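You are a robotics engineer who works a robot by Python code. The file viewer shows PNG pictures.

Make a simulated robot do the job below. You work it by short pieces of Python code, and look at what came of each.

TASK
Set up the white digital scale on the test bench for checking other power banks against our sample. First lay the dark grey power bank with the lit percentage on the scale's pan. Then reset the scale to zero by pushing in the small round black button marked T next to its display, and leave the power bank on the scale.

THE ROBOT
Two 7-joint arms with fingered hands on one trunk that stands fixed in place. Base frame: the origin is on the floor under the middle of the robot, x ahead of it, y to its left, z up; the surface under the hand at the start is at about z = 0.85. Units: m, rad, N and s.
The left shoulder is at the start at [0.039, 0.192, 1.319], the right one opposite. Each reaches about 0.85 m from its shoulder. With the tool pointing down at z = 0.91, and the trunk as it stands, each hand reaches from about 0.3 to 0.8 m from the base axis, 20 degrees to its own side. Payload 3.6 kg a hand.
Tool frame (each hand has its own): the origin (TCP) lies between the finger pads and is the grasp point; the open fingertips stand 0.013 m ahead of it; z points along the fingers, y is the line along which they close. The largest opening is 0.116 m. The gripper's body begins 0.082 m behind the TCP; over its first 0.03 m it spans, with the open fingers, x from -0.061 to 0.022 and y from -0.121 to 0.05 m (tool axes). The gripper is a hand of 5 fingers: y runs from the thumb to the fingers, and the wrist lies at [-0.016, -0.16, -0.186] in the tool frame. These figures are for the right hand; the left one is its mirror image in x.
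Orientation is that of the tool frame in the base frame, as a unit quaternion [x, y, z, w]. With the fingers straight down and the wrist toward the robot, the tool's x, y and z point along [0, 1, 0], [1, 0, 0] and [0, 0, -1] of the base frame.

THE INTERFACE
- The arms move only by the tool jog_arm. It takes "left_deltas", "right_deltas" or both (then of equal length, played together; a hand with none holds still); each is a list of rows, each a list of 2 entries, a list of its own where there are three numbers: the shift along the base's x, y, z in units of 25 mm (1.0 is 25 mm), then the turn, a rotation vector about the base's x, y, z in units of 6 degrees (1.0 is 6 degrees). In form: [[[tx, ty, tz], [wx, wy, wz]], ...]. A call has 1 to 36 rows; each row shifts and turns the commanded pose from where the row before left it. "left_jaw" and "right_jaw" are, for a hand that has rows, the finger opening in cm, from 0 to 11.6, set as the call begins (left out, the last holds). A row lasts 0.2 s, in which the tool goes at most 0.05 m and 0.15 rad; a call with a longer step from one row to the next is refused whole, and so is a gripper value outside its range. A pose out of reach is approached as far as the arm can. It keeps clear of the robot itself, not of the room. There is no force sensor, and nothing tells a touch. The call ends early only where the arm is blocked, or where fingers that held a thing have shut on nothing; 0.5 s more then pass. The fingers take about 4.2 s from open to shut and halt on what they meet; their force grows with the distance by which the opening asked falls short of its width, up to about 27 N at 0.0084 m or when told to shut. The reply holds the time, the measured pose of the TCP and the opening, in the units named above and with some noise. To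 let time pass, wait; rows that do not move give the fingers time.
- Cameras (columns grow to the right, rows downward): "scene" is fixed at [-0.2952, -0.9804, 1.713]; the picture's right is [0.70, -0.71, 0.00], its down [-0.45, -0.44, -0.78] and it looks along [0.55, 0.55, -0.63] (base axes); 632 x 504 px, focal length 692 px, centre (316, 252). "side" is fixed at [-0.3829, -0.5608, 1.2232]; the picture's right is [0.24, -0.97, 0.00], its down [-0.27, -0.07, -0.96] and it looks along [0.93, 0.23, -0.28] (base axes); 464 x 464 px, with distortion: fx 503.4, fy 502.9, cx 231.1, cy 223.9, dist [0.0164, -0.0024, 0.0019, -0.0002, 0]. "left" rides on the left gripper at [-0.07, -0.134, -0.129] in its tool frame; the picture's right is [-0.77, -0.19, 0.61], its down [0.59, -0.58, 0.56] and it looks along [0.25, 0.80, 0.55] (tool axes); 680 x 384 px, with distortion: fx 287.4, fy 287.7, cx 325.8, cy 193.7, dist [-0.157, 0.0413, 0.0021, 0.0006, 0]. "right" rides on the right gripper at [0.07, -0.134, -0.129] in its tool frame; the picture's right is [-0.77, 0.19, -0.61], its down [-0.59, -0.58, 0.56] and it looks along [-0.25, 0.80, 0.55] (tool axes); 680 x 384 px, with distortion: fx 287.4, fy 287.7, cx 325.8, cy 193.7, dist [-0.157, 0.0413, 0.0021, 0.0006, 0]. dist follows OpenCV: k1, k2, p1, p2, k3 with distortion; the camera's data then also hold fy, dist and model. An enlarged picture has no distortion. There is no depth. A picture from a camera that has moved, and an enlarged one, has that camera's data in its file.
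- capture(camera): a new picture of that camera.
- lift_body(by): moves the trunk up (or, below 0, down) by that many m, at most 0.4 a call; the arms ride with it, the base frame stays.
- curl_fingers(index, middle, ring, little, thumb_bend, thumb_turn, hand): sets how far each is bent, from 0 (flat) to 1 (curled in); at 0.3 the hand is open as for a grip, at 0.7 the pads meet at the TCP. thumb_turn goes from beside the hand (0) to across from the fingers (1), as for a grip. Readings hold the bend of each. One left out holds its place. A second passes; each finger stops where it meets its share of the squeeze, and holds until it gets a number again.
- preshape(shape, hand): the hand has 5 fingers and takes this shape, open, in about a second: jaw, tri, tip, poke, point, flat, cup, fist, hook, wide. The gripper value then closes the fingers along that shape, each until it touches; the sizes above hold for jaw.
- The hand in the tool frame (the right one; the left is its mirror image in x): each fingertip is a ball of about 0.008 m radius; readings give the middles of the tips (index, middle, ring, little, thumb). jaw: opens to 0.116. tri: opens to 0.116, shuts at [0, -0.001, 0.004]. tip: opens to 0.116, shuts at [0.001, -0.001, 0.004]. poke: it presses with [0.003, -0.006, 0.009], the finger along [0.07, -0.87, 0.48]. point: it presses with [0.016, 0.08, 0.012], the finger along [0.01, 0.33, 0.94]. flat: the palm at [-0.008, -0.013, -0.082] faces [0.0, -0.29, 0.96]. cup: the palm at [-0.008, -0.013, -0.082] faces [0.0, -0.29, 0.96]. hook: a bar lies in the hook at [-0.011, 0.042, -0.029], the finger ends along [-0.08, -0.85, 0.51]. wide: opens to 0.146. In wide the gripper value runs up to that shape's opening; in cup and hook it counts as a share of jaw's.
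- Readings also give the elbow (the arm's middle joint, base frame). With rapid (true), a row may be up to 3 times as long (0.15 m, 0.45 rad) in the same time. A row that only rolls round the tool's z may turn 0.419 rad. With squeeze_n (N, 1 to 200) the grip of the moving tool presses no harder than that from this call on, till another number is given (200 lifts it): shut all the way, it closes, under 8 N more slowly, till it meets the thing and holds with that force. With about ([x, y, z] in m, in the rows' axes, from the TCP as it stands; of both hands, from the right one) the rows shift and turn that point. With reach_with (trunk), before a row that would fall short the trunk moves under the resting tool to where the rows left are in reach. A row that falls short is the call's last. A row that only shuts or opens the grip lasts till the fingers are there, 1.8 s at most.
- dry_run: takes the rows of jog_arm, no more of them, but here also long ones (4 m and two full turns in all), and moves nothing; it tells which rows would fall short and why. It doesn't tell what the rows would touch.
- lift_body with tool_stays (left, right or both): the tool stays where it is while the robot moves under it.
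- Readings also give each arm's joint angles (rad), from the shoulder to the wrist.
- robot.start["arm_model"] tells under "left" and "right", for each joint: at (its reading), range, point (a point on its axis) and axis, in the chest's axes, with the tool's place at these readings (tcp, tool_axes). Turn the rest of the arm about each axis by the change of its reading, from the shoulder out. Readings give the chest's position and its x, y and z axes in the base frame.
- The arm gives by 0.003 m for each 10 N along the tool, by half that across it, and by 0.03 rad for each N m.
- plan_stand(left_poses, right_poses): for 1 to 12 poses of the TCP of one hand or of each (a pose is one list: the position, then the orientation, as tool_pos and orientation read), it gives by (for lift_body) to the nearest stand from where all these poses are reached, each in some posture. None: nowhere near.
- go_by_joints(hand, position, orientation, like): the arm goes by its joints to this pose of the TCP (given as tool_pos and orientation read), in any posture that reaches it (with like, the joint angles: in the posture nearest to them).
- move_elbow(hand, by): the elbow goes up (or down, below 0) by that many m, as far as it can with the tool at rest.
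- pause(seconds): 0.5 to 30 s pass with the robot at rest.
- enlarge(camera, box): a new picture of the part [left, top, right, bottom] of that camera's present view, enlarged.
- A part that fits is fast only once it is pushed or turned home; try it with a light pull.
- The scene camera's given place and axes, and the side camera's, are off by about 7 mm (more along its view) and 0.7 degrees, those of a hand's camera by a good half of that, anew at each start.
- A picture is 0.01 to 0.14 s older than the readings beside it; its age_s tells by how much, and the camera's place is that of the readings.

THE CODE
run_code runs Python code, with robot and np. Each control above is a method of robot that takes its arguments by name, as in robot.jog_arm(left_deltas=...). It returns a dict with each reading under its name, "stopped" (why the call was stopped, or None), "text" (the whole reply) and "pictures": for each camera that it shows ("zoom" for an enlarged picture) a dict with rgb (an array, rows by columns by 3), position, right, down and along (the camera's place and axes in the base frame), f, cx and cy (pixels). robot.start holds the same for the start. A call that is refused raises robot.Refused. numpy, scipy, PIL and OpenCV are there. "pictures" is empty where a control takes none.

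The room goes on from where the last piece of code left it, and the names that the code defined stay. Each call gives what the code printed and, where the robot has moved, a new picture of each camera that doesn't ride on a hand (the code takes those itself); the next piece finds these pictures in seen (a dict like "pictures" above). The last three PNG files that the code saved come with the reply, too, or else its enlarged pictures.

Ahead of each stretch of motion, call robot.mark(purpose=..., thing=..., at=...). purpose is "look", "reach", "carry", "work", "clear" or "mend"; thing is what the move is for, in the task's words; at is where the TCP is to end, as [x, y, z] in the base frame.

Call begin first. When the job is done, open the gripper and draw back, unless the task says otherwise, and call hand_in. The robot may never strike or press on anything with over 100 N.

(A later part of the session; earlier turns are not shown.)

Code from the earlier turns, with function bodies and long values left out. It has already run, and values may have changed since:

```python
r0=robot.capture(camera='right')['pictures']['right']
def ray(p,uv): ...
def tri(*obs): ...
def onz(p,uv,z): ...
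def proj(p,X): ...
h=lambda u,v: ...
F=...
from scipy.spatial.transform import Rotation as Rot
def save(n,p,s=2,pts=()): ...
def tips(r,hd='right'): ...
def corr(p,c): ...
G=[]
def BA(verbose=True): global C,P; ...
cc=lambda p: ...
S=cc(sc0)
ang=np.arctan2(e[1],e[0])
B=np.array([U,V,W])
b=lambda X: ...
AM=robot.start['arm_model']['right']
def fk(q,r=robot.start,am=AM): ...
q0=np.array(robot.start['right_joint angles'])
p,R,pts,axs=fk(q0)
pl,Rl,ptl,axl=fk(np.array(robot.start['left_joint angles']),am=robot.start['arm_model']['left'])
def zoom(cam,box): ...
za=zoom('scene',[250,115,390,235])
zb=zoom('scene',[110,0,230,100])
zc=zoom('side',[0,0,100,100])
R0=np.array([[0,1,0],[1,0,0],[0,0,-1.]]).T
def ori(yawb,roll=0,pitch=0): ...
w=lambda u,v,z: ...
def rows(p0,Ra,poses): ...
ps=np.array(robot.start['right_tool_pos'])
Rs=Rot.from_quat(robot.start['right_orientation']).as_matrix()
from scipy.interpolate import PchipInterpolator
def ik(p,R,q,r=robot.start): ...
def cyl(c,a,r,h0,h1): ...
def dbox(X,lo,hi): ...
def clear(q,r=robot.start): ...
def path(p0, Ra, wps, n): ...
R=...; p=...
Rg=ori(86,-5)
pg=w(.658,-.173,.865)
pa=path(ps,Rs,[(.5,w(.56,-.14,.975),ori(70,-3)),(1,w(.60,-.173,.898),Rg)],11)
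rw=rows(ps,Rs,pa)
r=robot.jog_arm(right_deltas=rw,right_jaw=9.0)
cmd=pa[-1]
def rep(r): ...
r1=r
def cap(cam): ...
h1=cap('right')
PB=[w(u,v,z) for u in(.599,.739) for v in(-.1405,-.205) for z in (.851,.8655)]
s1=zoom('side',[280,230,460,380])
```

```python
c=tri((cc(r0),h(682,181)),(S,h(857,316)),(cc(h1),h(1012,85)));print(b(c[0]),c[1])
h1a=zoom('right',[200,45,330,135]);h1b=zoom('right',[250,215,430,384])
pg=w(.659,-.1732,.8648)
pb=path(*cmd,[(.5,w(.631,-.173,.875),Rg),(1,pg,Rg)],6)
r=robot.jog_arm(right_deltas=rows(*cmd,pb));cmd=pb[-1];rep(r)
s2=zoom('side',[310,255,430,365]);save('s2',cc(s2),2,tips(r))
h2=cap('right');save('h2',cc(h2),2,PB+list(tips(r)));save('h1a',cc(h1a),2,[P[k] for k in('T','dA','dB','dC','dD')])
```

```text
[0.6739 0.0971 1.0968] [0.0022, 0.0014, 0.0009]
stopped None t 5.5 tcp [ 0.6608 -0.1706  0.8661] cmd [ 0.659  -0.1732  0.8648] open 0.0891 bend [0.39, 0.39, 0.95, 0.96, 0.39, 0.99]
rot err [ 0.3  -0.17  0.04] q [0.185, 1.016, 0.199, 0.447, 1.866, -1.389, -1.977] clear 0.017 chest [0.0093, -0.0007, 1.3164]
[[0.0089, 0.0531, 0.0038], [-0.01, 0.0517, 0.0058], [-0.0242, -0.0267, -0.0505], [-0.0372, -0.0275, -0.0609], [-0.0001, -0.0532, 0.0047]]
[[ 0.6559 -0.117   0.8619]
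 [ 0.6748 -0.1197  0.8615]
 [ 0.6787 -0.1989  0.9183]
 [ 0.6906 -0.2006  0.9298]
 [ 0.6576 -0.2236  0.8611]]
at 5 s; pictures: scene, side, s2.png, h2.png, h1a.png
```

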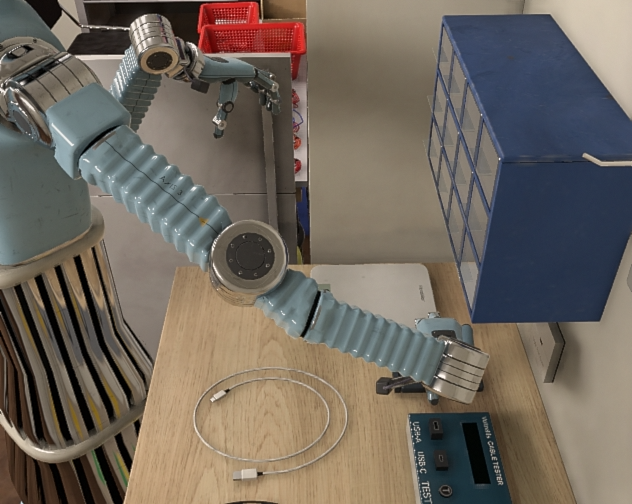

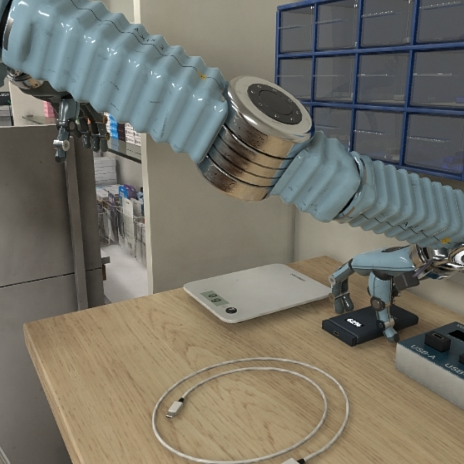

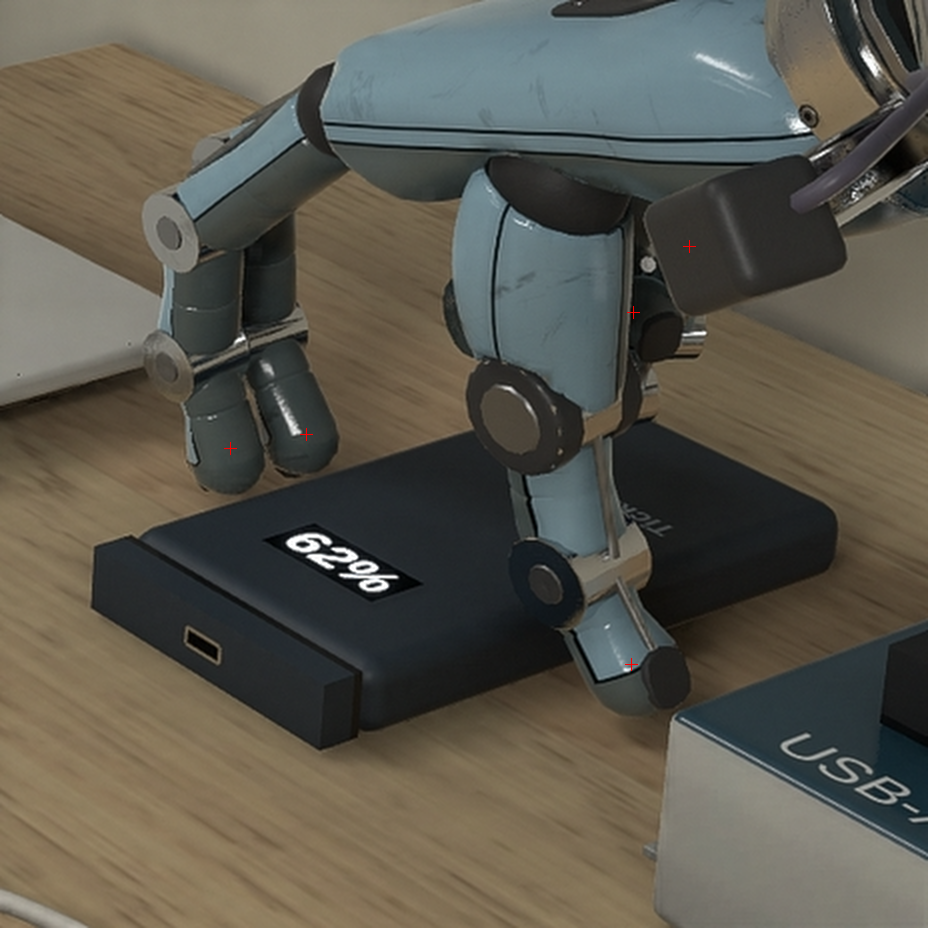

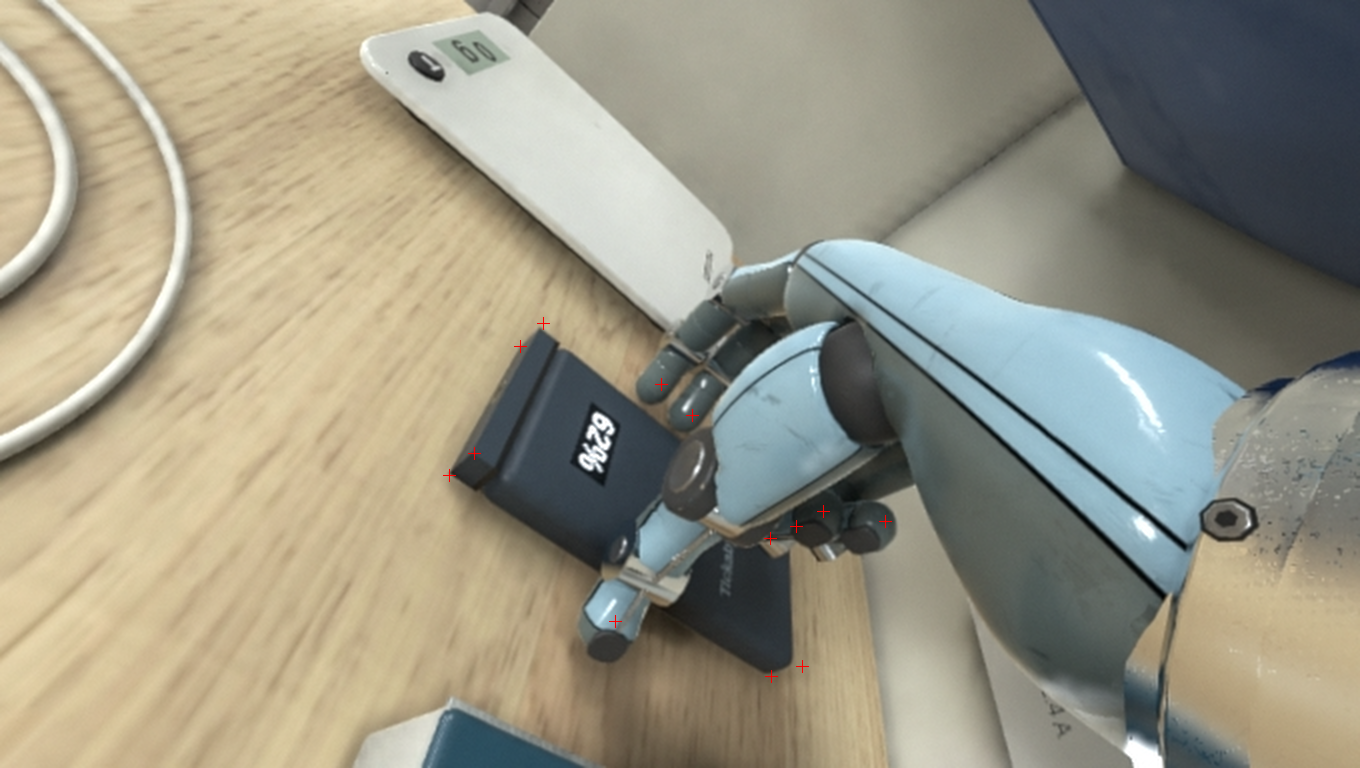

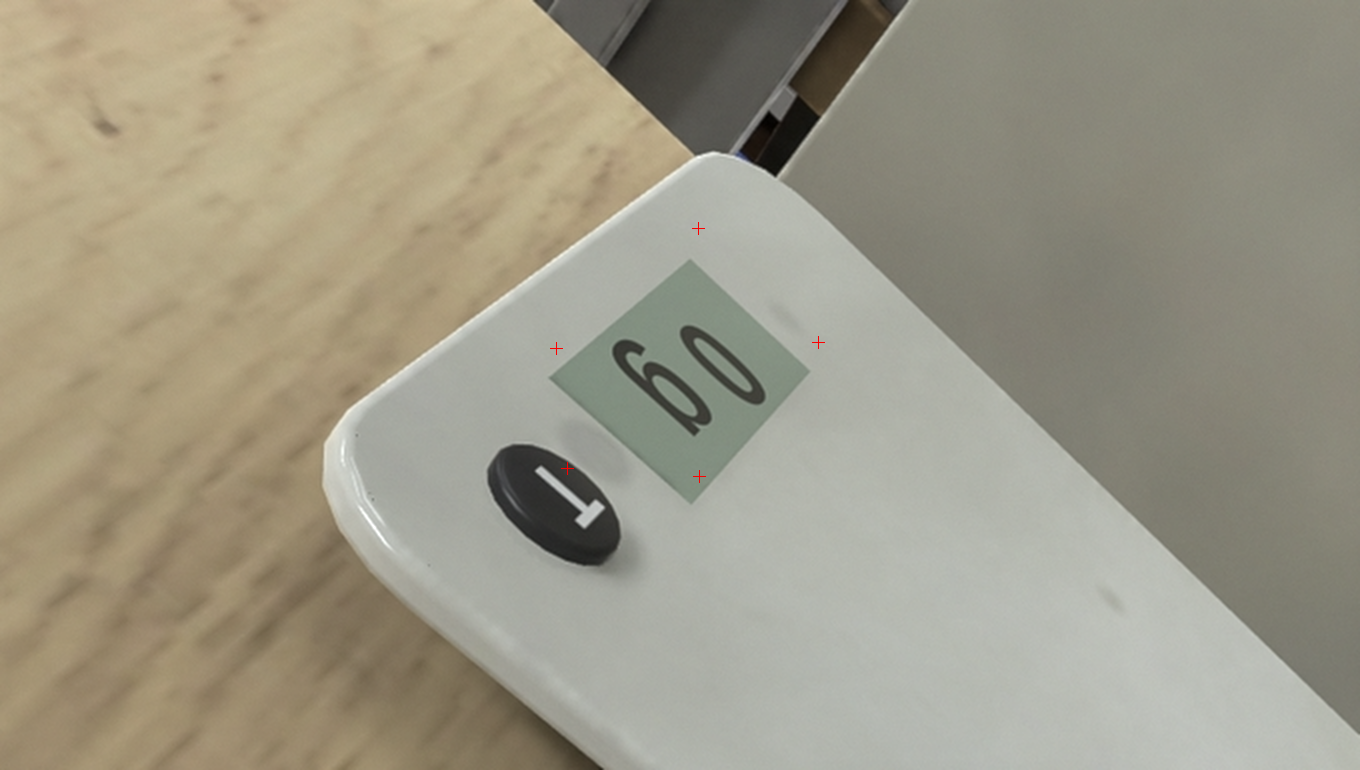

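```python
h2a=zoom('right',[165,0,285,70]);h2b=zoom('right',[205,150,385,260])
save('h2a',cc(h2a),2);save('h2b',cc(h2b),2,tips(r));save('h1b',cc(h1b),2);r2=r
print(r1['right_orientation'],r2['right_orientation'],Rot.from_matrix(Rg).as_quat())
for p in (h1,h1a,h1b,h2,h2a,h2b):print(p['position'],p['along'])
```

```text
[0.413, 0.91, -0.015, 0.04] [0.413, 0.91, -0.015, 0.04] [ 0.41307825  0.90965032 -0.01803539  0.03971619]
[ 0.1502 -0.5717  1.0207] [ 0.7918  0.305  -0.5293]
[ 0.1502 -0.5717  1.0207] [ 0.7918  0.305  -0.5293]
[ 0.1502 -0.5717  1.0207] [ 0.7918  0.305  -0.5293]
[ 0.1935 -0.6149  0.9883] [ 0.7918  0.3062 -0.5284]
[ 0.1935 -0.6149  0.9883] [ 0.7918  0.3062 -0.5284]
[ 0.1935 -0.6149  0.9883] [ 0.7918  0.3062 -0.5284]
at 5 s; pictures: h2a.png, h2b.png, h1b.png
```

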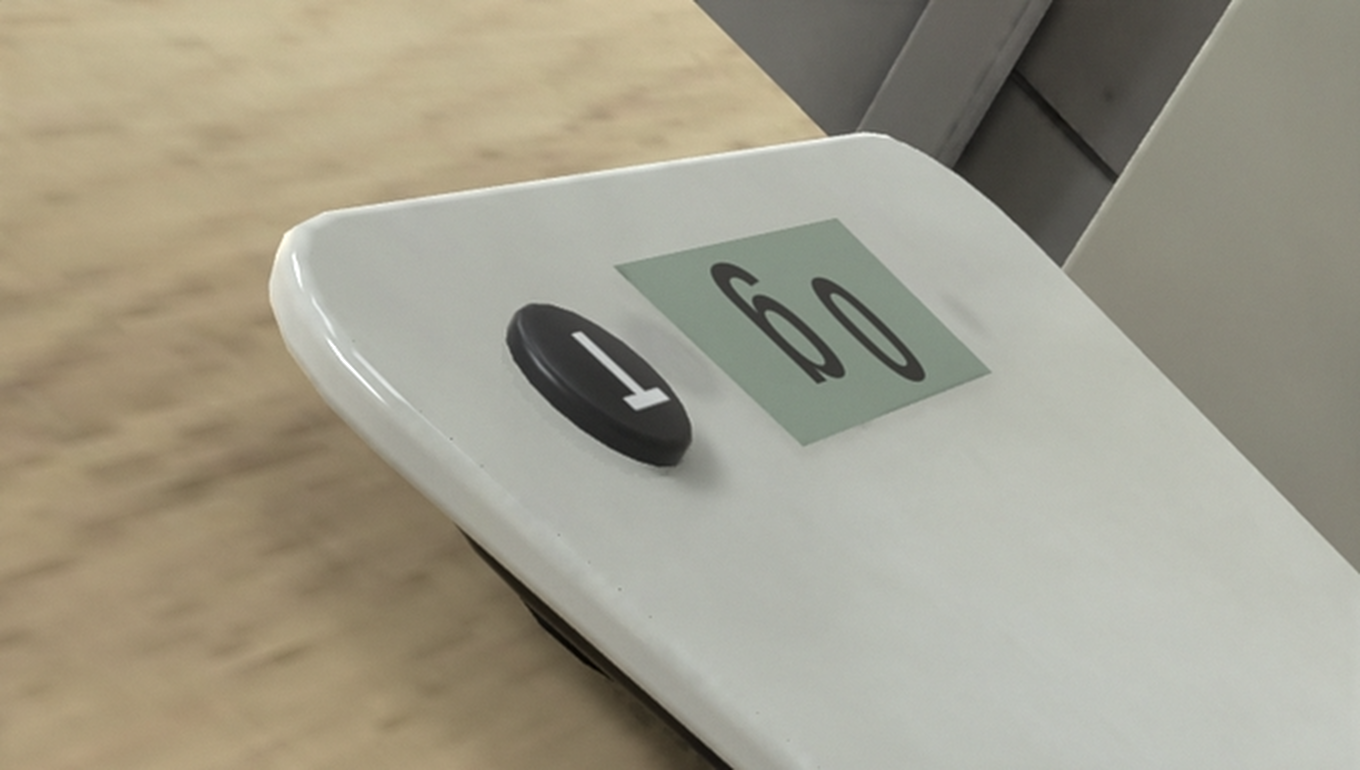

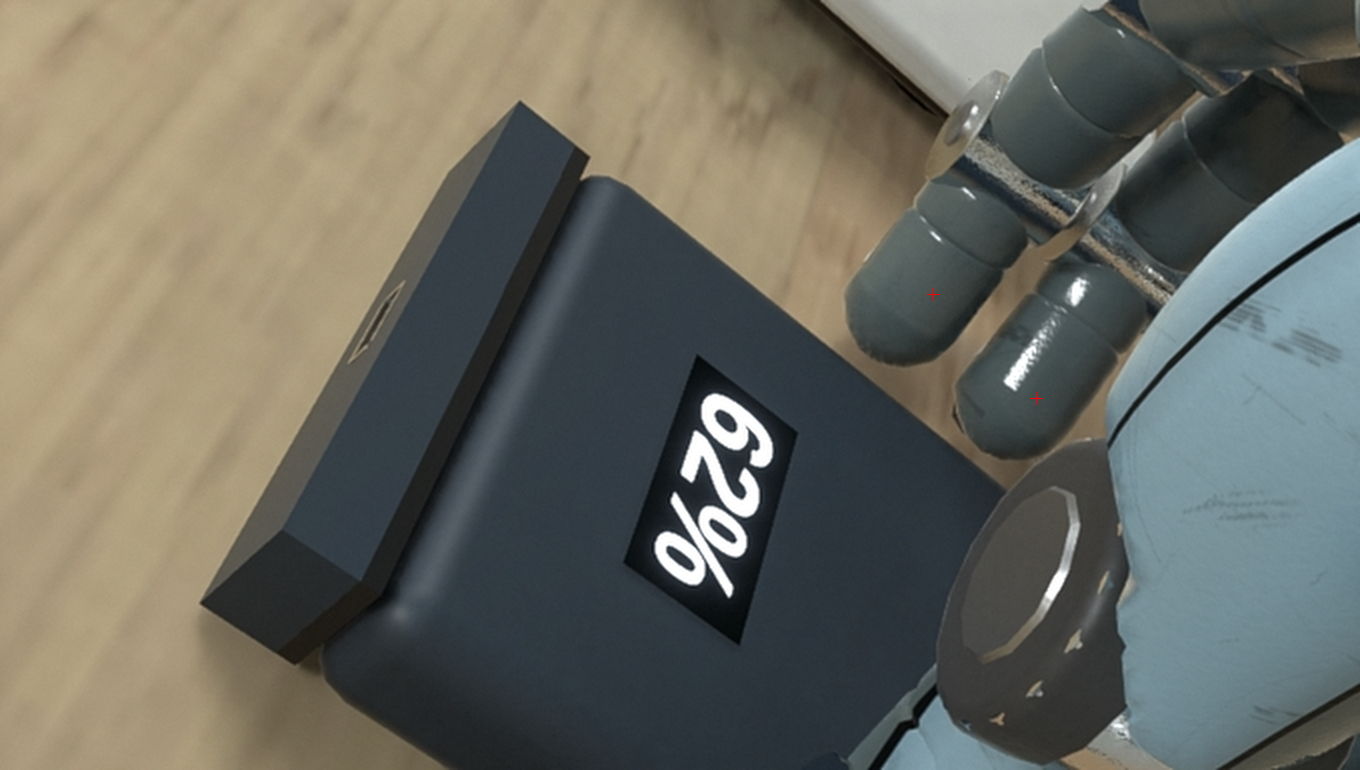

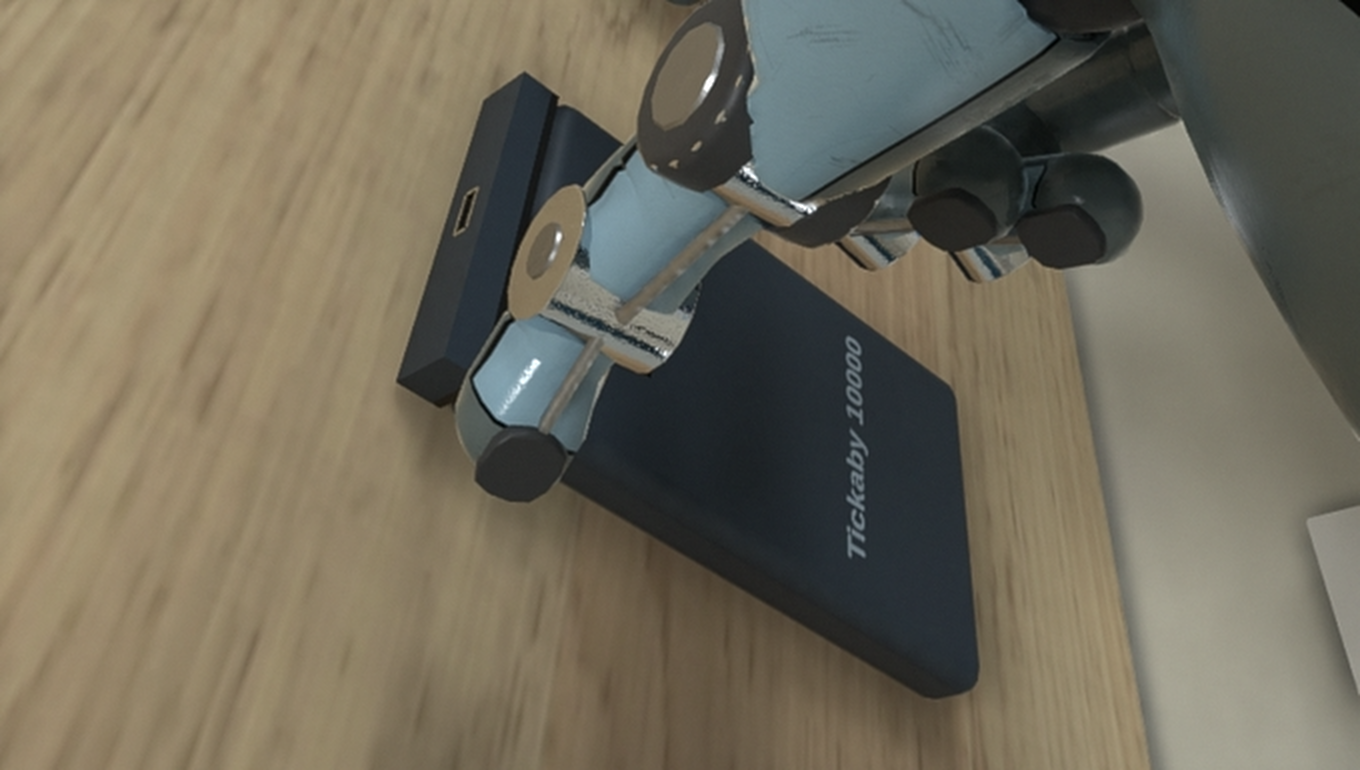

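```python
for k,u in zip(('dA','dB','dC','dD','T'),[(690,259),(810,371),(691,504),(549,378),(564,496)]):F[k].append((h1a,h(*u)))
for k,u in zip(('dA','dB','dC','dD','T'),[(837,218),(991,372),(804,446),(614,266),(610,370)]):F[k].append((h2a,h(*u)))
for k,u in zip(('capFar','capNear','capNearB','p1','p2','p3','p4'),[(520,100),(283,530),(200,603),(697,354),(798,433),(740,645),(624,563)]):F[k].append((h2b,h(*u)))
for k,u in zip(('capFar','capNear','capNearB'),[(525,71),(445,357),(396,382)]):F[k].append((h1b,h(*u)))
t2=tips(r2);t1=tips(r1)
G+=[(h2b,t2[0],h(902,311)),(h2b,t2[1],h(1010,404)),(s2,t2[0],h(228,456)),(s2,t2[1],h(304,439)),(s2,t2[4],h(636,668)),(s1,t1[0],h(158,430)),(s1,t1[1],h(211,418)),(s1,t1[4],h(427,575)),(h1b,t1[4],h(521,420))]
BA()
for k in P:print(k,b(P[k]))
print(b(tri((cc(h2b),h(902,311)),(cc(s2),h(228,456)))[0]),b(tri((cc(h2b),h(1010,404)),(cc(s2),h(304,439)))[0]))
```

```text
rms 0.7557456727115 2.9745840517944986
scene [-0.0101  0.0084 -0.003   0.0006 -0.001   0.0088]
side [-0.0011  0.0055  0.0008  0.0057 -0.0026 -0.0011]
right [ 0.0004  0.0049 -0.0032  0.0036 -0.0035 -0.0006]
left [-0.0009 -0.0012 -0.0027  0.0143 -0.0001 -0.0077]
dA [ 0.3702 -0.313   0.8679] [0.0008 0.0006 0.0006]
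dB [ 0.3868 -0.3301  0.8678] [0.0008 0.0006 0.0006]
dC [ 0.3445 -0.3722  0.8678] [0.0007 0.0005 0.0006]
dD [ 0.3276 -0.3555  0.868 ] [0.0007 0.0005 0.0005]
T [ 0.3179 -0.3817  0.8701] [0.0007 0.0005 0.0006]
spot [ 0.4431 -0.3611  0.8678] [0.0008 0.0005 0.0006]
capFar [ 0.3272 -0.5225  0.8644] [0.0011 0.0006 0.0009]
capNear [ 0.2815 -0.5677  0.8645] [0.0011 0.0005 0.0009]
capNearB [ 0.2817 -0.5678  0.8513] [0.001  0.0005 0.0009]
p1 [ 0.3351 -0.5545  0.8664] [0.0009 0.0005 0.0007]
p2 [ 0.3445 -0.5643  0.8664] [0.0008 0.0005 0.0007]
p3 [ 0.3236 -0.5851  0.8663] [0.001  0.0005 0.0008]
p4 [ 0.3135 -0.5755  0.8664] [0.001  0.0005 0.0008]
tcorner [ 0.6683 -0.5029  0.851 ] [0.0018 0.0011 0.001 ]
knot [ 0.564  -0.5349  0.8512] [0.0013 0.0008 0.001 ]
tester [ 0.2406 -0.6247  0.8884] [0.0012 0.0006 0.001 ]
knot2 [ 0.4954 -0.3396  0.8514] [0.001  0.0007 0.001 ]
dA [0.4832 0.0391 0.8679]
dB [0.507  0.0388 0.8678]
dC [ 0.5067 -0.0209  0.8678]
dD [ 0.483  -0.0211  0.868 ]
T [ 0.4945 -0.0465  0.8701]
spot [0.5689 0.0565 0.8678]
capFar [ 0.6004 -0.1397  0.8644]
capNear [ 0.6    -0.204   0.8645]
capNearB [ 0.6002 -0.2039  0.8513]
p1 [ 0.6286 -0.1568  0.8664]
p2 [ 0.6422 -0.1571  0.8664]
p3 [ 0.642  -0.1866  0.8663]
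p4 [ 0.6281 -0.1869  0.8664]
tcorner [0.8284 0.1147 0.851 ]
knot [0.7771 0.0185 0.8512]
tester [ 0.6111 -0.2732  0.8884]
knot2 [0.5907 0.1086 0.8514]
[ 0.655  -0.1187  0.8613] [ 0.6724 -0.1224  0.8628]
at 5 s; pictures: none, as the robot has not moved
```

```python
pg2=cmd[0]+w(0,-.001,-.0015)
pc=[(pg2,Rg),(pg2,Rg)]
r=robot.jog_arm(right_deltas=rows(*cmd,pc),right_jaw=0,squeeze_n=20);cmd=pc[-1];rep(r);r3=r
s3=zoom('side',[310,255,430,365]);save('s3',cc(s3),2,tips(r))
h3=zoom('right',[205,150,425,350]);save('h3',cc(h3),2)
```

```text
stopped None t 6.3 tcp [ 0.6595 -0.1731  0.864 ] cmd [ 0.659  -0.1742  0.8633] open 0.072 bend [0.46, 0.46, 0.95, 0.96, 0.45, 0.99]
rot err [ 0.25 -0.02  0.03] q [0.185, 1.014, 0.201, 0.442, 1.866, -1.389, -1.984] clear 0.019 chest [0.0091, -0.0007, 1.3164]
[[0.0096, 0.0431, 0.0055], [-0.01, 0.043, 0.0054], [-0.0242, -0.0267, -0.0505], [-0.0372, -0.0275, -0.0609], [-0.0002, -0.0446, 0.0045]]
[[ 0.6534 -0.1295  0.8578]
 [ 0.6729 -0.1309  0.8596]
 [ 0.6774 -0.2013  0.9163]
 [ 0.6894 -0.2029  0.9277]
 [ 0.657  -0.2176  0.8594]]
at 6 s; pictures: scene, side, s3.png, h3.png
```

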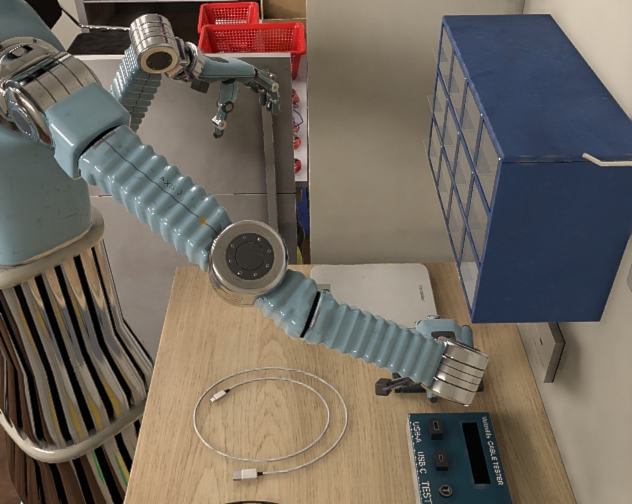

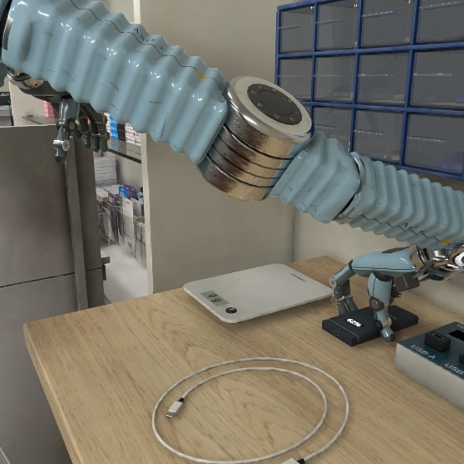

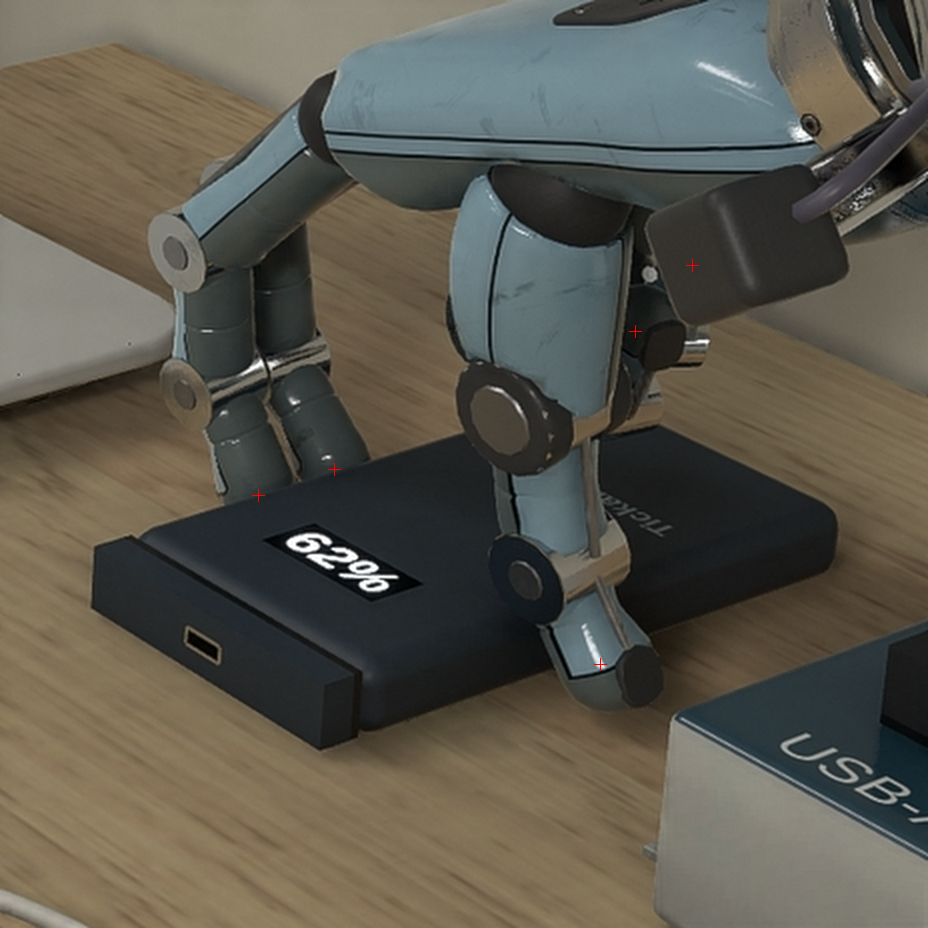

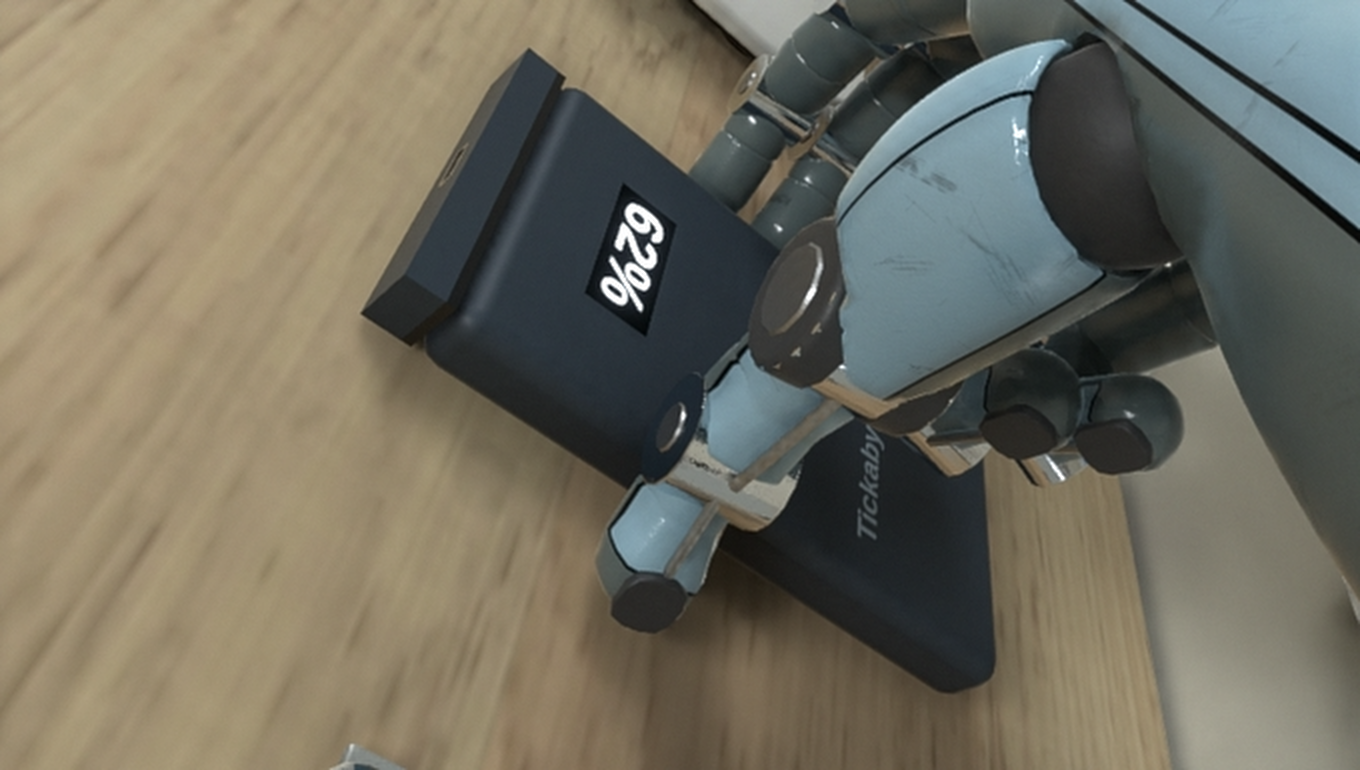

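```python
Z=[[0,0,0],[0,0,0]]
r=robot.jog_arm(right_deltas=[Z],right_jaw=0,squeeze_n=20);rep(r);r3=r;print(r['text'])
s3=zoom('side',[310,255,430,365]);save('s3',cc(s3),2,tips(r))
h3=zoom('right',[205,150,425,350]);save('h3',cc(h3),2)
```

```text
stopped None t 7.1 tcp [ 0.6595 -0.1737  0.8642] cmd [ 0.659  -0.1742  0.8633] open 0.0663 bend [0.47, 0.46, 0.98, 0.99, 0.48, 1.0]
rot err [ 0.24 -0.02  0.14] q [0.19, 1.016, 0.199, 0.433, 1.864, -1.393, -1.988] clear 0.019 chest [0.0089, -0.0005, 1.3164]
[[0.0087, 0.0411, 0.0046], [-0.0098, 0.0425, 0.0049], [-0.0246, -0.0275, -0.0562], [-0.0368, -0.0278, -0.065], [-0.0002, -0.0407, 0.005]]
[[ 0.654  -0.1321  0.859 ]
 [ 0.6725 -0.1319  0.8603]
 [ 0.6774 -0.2026  0.9222]
 [ 0.6887 -0.2037  0.932 ]
 [ 0.6574 -0.2143  0.8591]]
time: 7.1
left_tool_pos: [0.4254, -0.0786, 1.0971]
left_orientation: [0.707, 0.707, 0.0, 0.0]
left_opening: 0.1159
left_shape: jaw
left_bend: [0.3, 0.3, 0.3, 0.3, 0.3, 0.98]
left_fingertips: [[-0.0096, 0.0664, 0.005], [0.01, 0.0664, 0.0042], [0.0281, 0.0659, 0.0002], [0.0445, 0.065, -0.0198], [0.0005, -0.0666, 0.0037]]
left_joint angles: [0.555, -0.161, -0.714, 2.135, -0.445, -2.002, 0.62]
left_elbow: [0.1932, 0.1053, 1.0616]
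right_tool_pos: [0.3451, -0.5882, 0.8642]
right_orientation: [0.412, 0.91, -0.016, 0.039]
right_opening: 0.0663
right_shape: tri
right_bend: [0.47, 0.46, 0.98, 0.99, 0.48, 1.0]
right_fingertips: [[0.0087, 0.0411, 0.0046], [-0.0098, 0.0425, 0.0049], [-0.0246, -0.0275, -0.0562], [-0.0368, -0.0278, -0.065], [-0.0002, -0.0407, 0.005]]
right_joint angles: [0.19, 1.016, 0.199, 0.433, 1.864, -1.393, -1.988]
right_elbow: [0.1012, -0.4566, 1.1675]
right joints allow a turn about the tool's z of: [0.698, 0.0]
trunk travel left (down, up): [-0.509, 0.253]
chest position: [0.0089, -0.0005, 1.3164]
chest axes: [[0.9996, -0.0002, -0.0272], [0.0002, 1.0, 0.0003], [0.0272, -0.0003, 0.9996]]
at 7 s; pictures: scene, side, s3.png, h3.png
```

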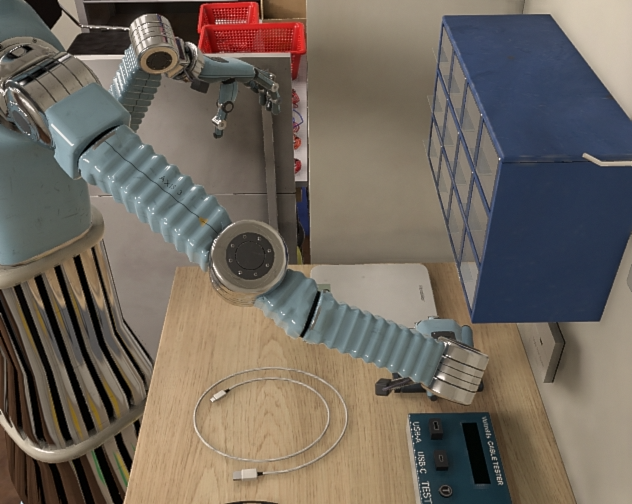

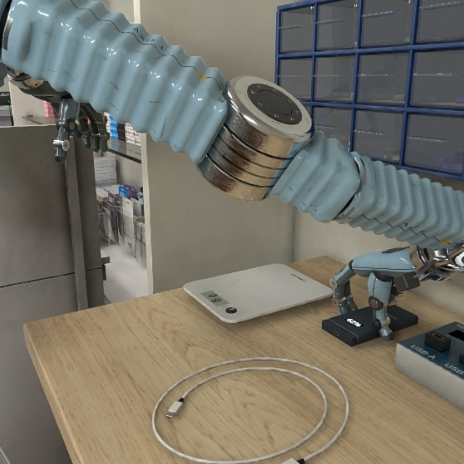

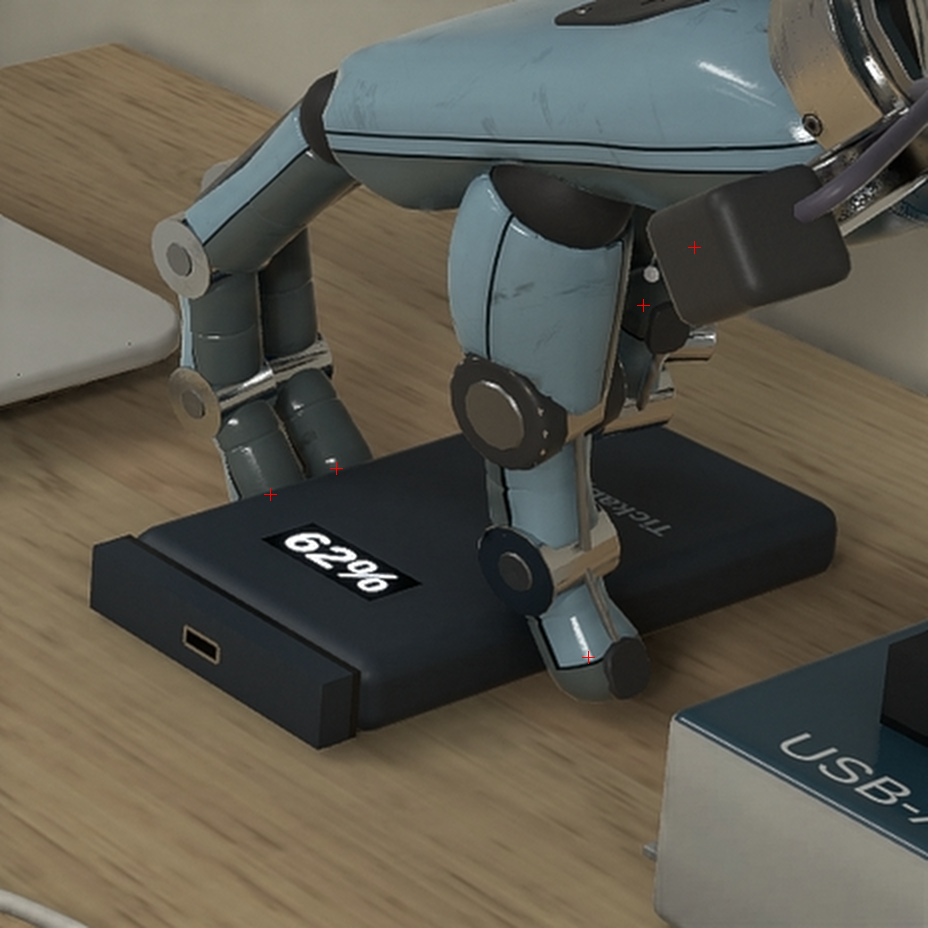

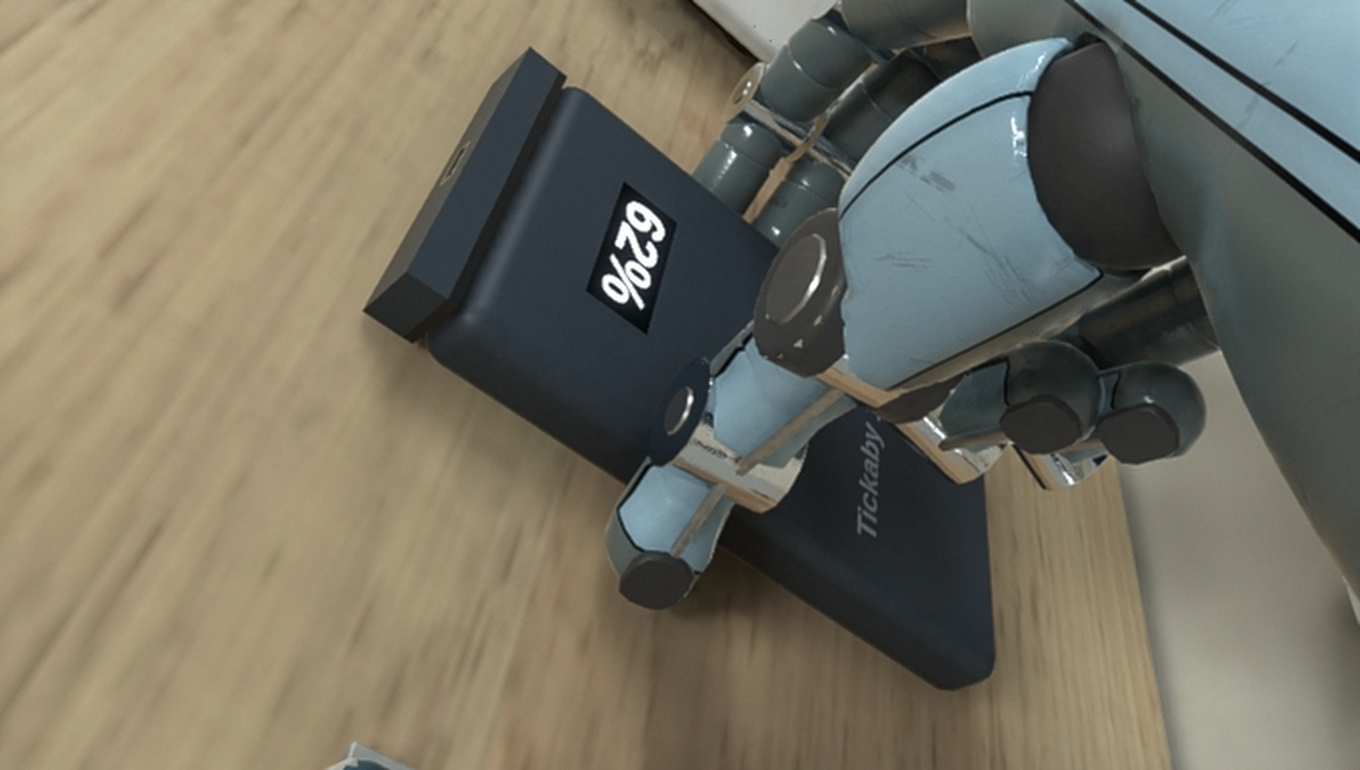

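```python
pplace=w(.588,.006,.8633+.0168)
pl_=path(*cmd,[(.3,w(.652,-.174,.872),Rg),(.65,w(.622,-.172,.884),Rg),(1,w(.595,-.16,.90),Rg)],7)
q=np.array(r['right_joint angles']);o=[]
for p,R in pl_:
    q=ik(p,R,q,r);o.append(clear(q,r))
print(o)
assert min(o)>.009
robot.mark(purpose='carry',thing='dark grey power bank',at=list(map(float,pplace)))
r=robot.jog_arm(right_deltas=rows(*cmd,pl_));cmd=pl_[-1];rep(r);r4=r
s4=zoom('side',[270,245,400,365]);save('s4',cc(s4),2)
h4=zoom('right',[205,150,425,350]);save('h4',cc(h4),2)
```

```text
[np.float64(0.02), np.float64(0.018), np.float64(0.017), np.float64(0.016), np.float64(0.031), np.float64(0.037), np.float64(0.04)]
stopped stopped in row 6 (right hand): the held thing left the tool; the commanded pose is now the measured one t 8.6 tcp [ 0.6122 -0.1688  0.8901] cmd [ 0.595 -0.16   0.9  ] open 0.0227 bend [0.63, 0.63, 0.95, 0.96, 0.61, 1.0]
rot err [-0.01 -0.03 -0.02] q [-0.227, 1.011, 0.307, 1.058, 1.957, -1.227, -1.7] clear 0.032 chest [0.0078, -0.0013, 1.3169]
[[0.0095, 0.0185, 0.004], [-0.0101, 0.019, 0.0036], [-0.0256, -0.0259, -0.0516], [-0.0363, -0.0295, -0.0596], [0.0, -0.0172, 0.0038]]
[[ 0.6044 -0.1497  0.8853]
 [ 0.6239 -0.1506  0.8874]
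 [ 0.6313 -0.1961  0.9437]
 [ 0.641  -0.2004  0.9526]
 [ 0.6113 -0.186   0.8863]]
at 9 s; pictures: scene, side, s4.png, h4.png
```

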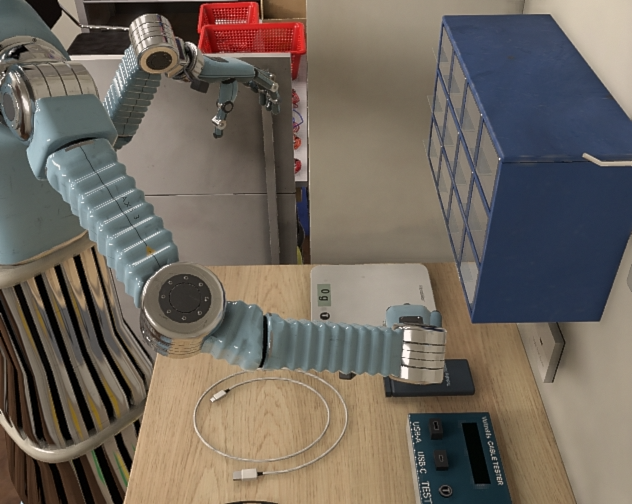

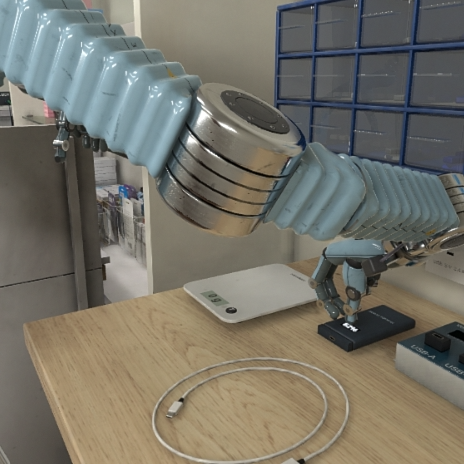

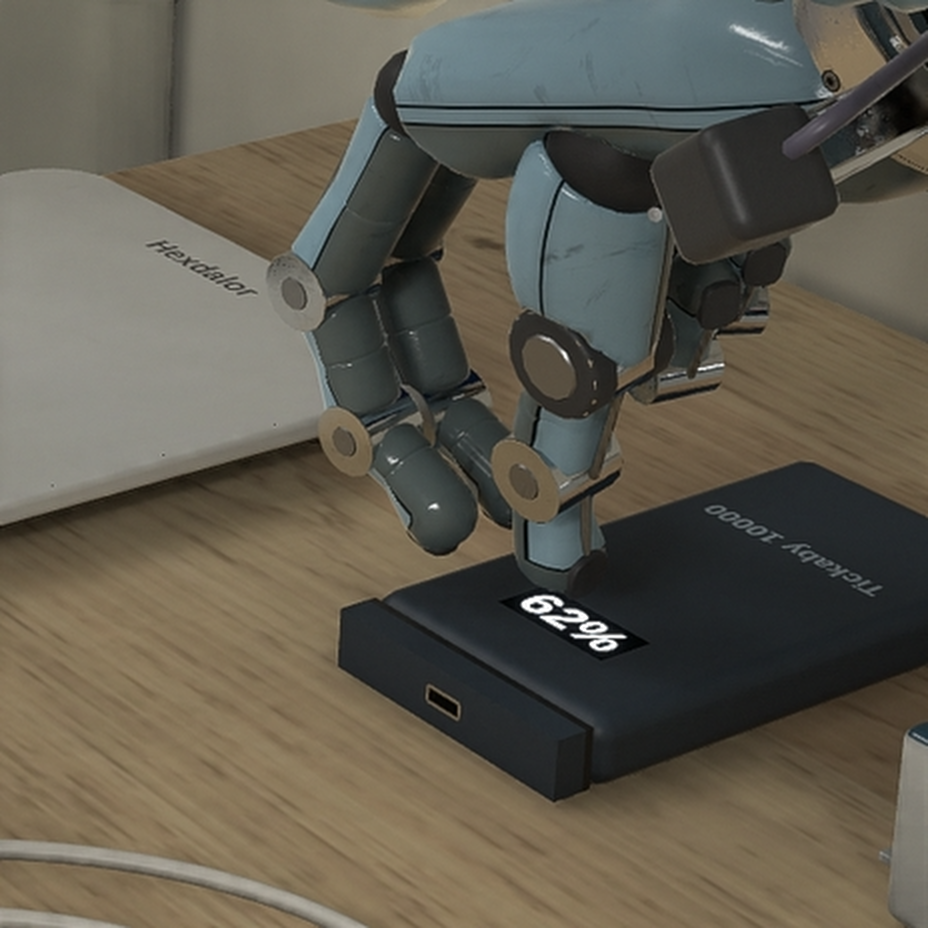

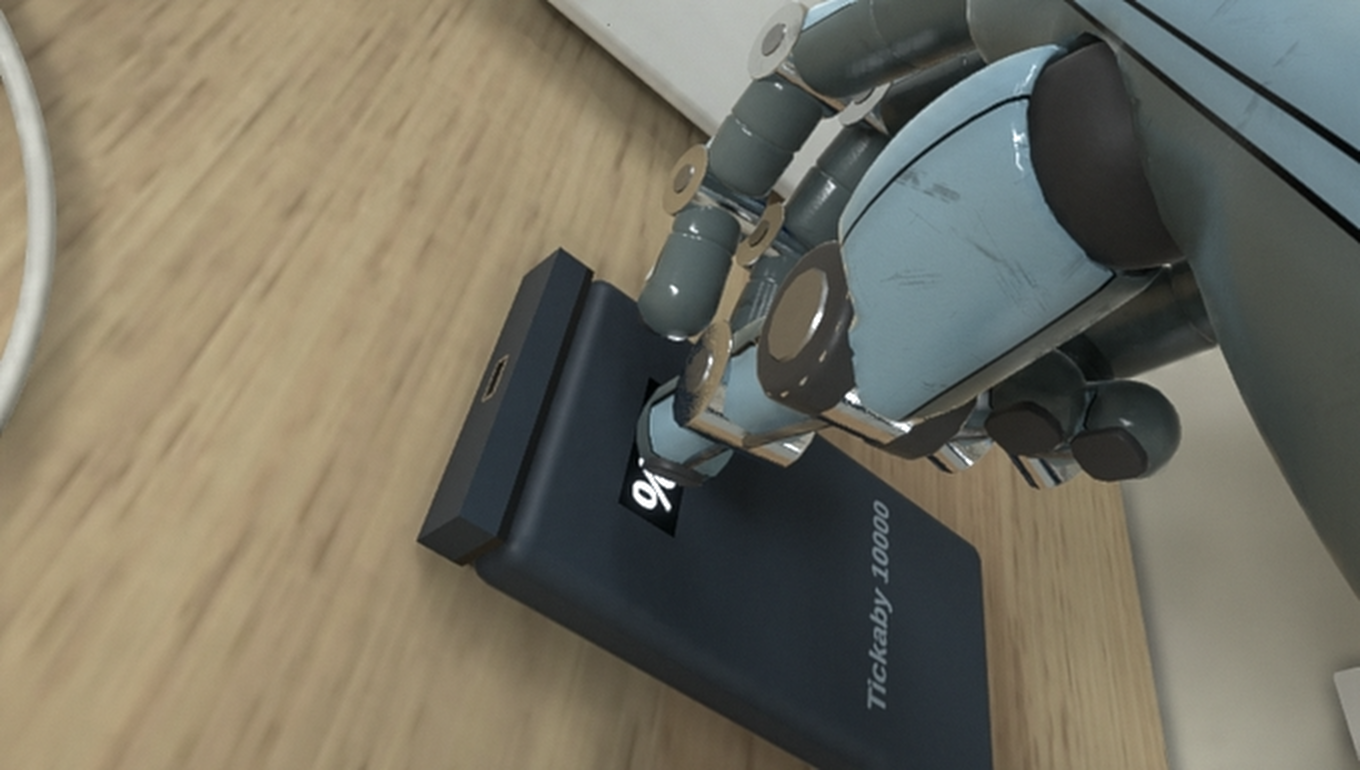

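```python
cmd=(np.array(r['right_tool_pos']),Rot.from_quat(r['right_orientation']).as_matrix())
a1=tri((cc(s4),h(340,608)),(cc(h4),h(561,247)));a2=tri((cc(s4),h(558,739)),(cc(h4),h(461,515)));a3=tri((cc(s4),h(555,801)),(cc(h4),h(417,541)))
for a in(a1,a2,a3):print(b(a[0]),a[1])
zz=zoom('scene',[375,330,505,420]);save('zz',cc(zz),2)
zb=zoom('scene',[0,230,260,504]);save('zb',cc(zb),2)
for yw,rl,ug in((86,-5,.65),(86,-5,.643),(84,-5,.645),(88,0,.652)):
    R_=ori(yw,rl);p_=w(ug,-.204,.8633)
    print(yw,rl,ug,robot.dry_run(right_deltas=rows(*cmd,[(p_,R_)]))['text'])
    print(robot.plan_stand(right_poses=[list(map(float,np.r_[p_,Rot.from_matrix(R_).as_quat()]))])['text'])
```

```text
[ 0.585  -0.1469  0.8642] [0.0001, 0.0001]
[ 0.5856 -0.2112  0.8643] [0.0001, 0.0001]
[ 0.5853 -0.2116  0.8511] [0.0003, 0.0003]
86 -5 0.65 every row is in reach
right fingertips at the last pose, as now bent (base frame): [[0.314, -0.592, 0.859], [0.328, -0.606, 0.862], [0.311, -0.635, 0.919], [0.316, -0.645, 0.928], [0.302, -0.616, 0.86]]
by: -0.3
86 -5 0.643 every row is in reach
right fingertips at the last pose, as now bent (base frame): [[0.309, -0.587, 0.859], [0.323, -0.601, 0.862], [0.306, -0.63, 0.919], [0.311, -0.64, 0.928], [0.297, -0.611, 0.86]]
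by: -0.3
84 -5 0.645 every row is in reach
right fingertips at the last pose, as now bent (base frame): [[0.311, -0.588, 0.859], [0.324, -0.603, 0.862], [0.307, -0.631, 0.919], [0.311, -0.641, 0.928], [0.298, -0.612, 0.86]]
by: -0.3
88 0 0.652 right hand would fall short: row 1 (row 1: the arm is stretched; short by 0.014 m and 0.017 rad; the last pose is in reach with the trunk moved by -0.05 m; with reach_with the robot looks for a place from which the rows are in reach)
right fingertips at the last pose, as now bent (base frame): [[0.315, -0.593, 0.86], [0.329, -0.607, 0.861], [0.317, -0.64, 0.917], [0.322, -0.65, 0.925], [0.304, -0.617, 0.86]]
by: -0.3
at 9 s; pictures: scene, side, zz.png, zb.png
```

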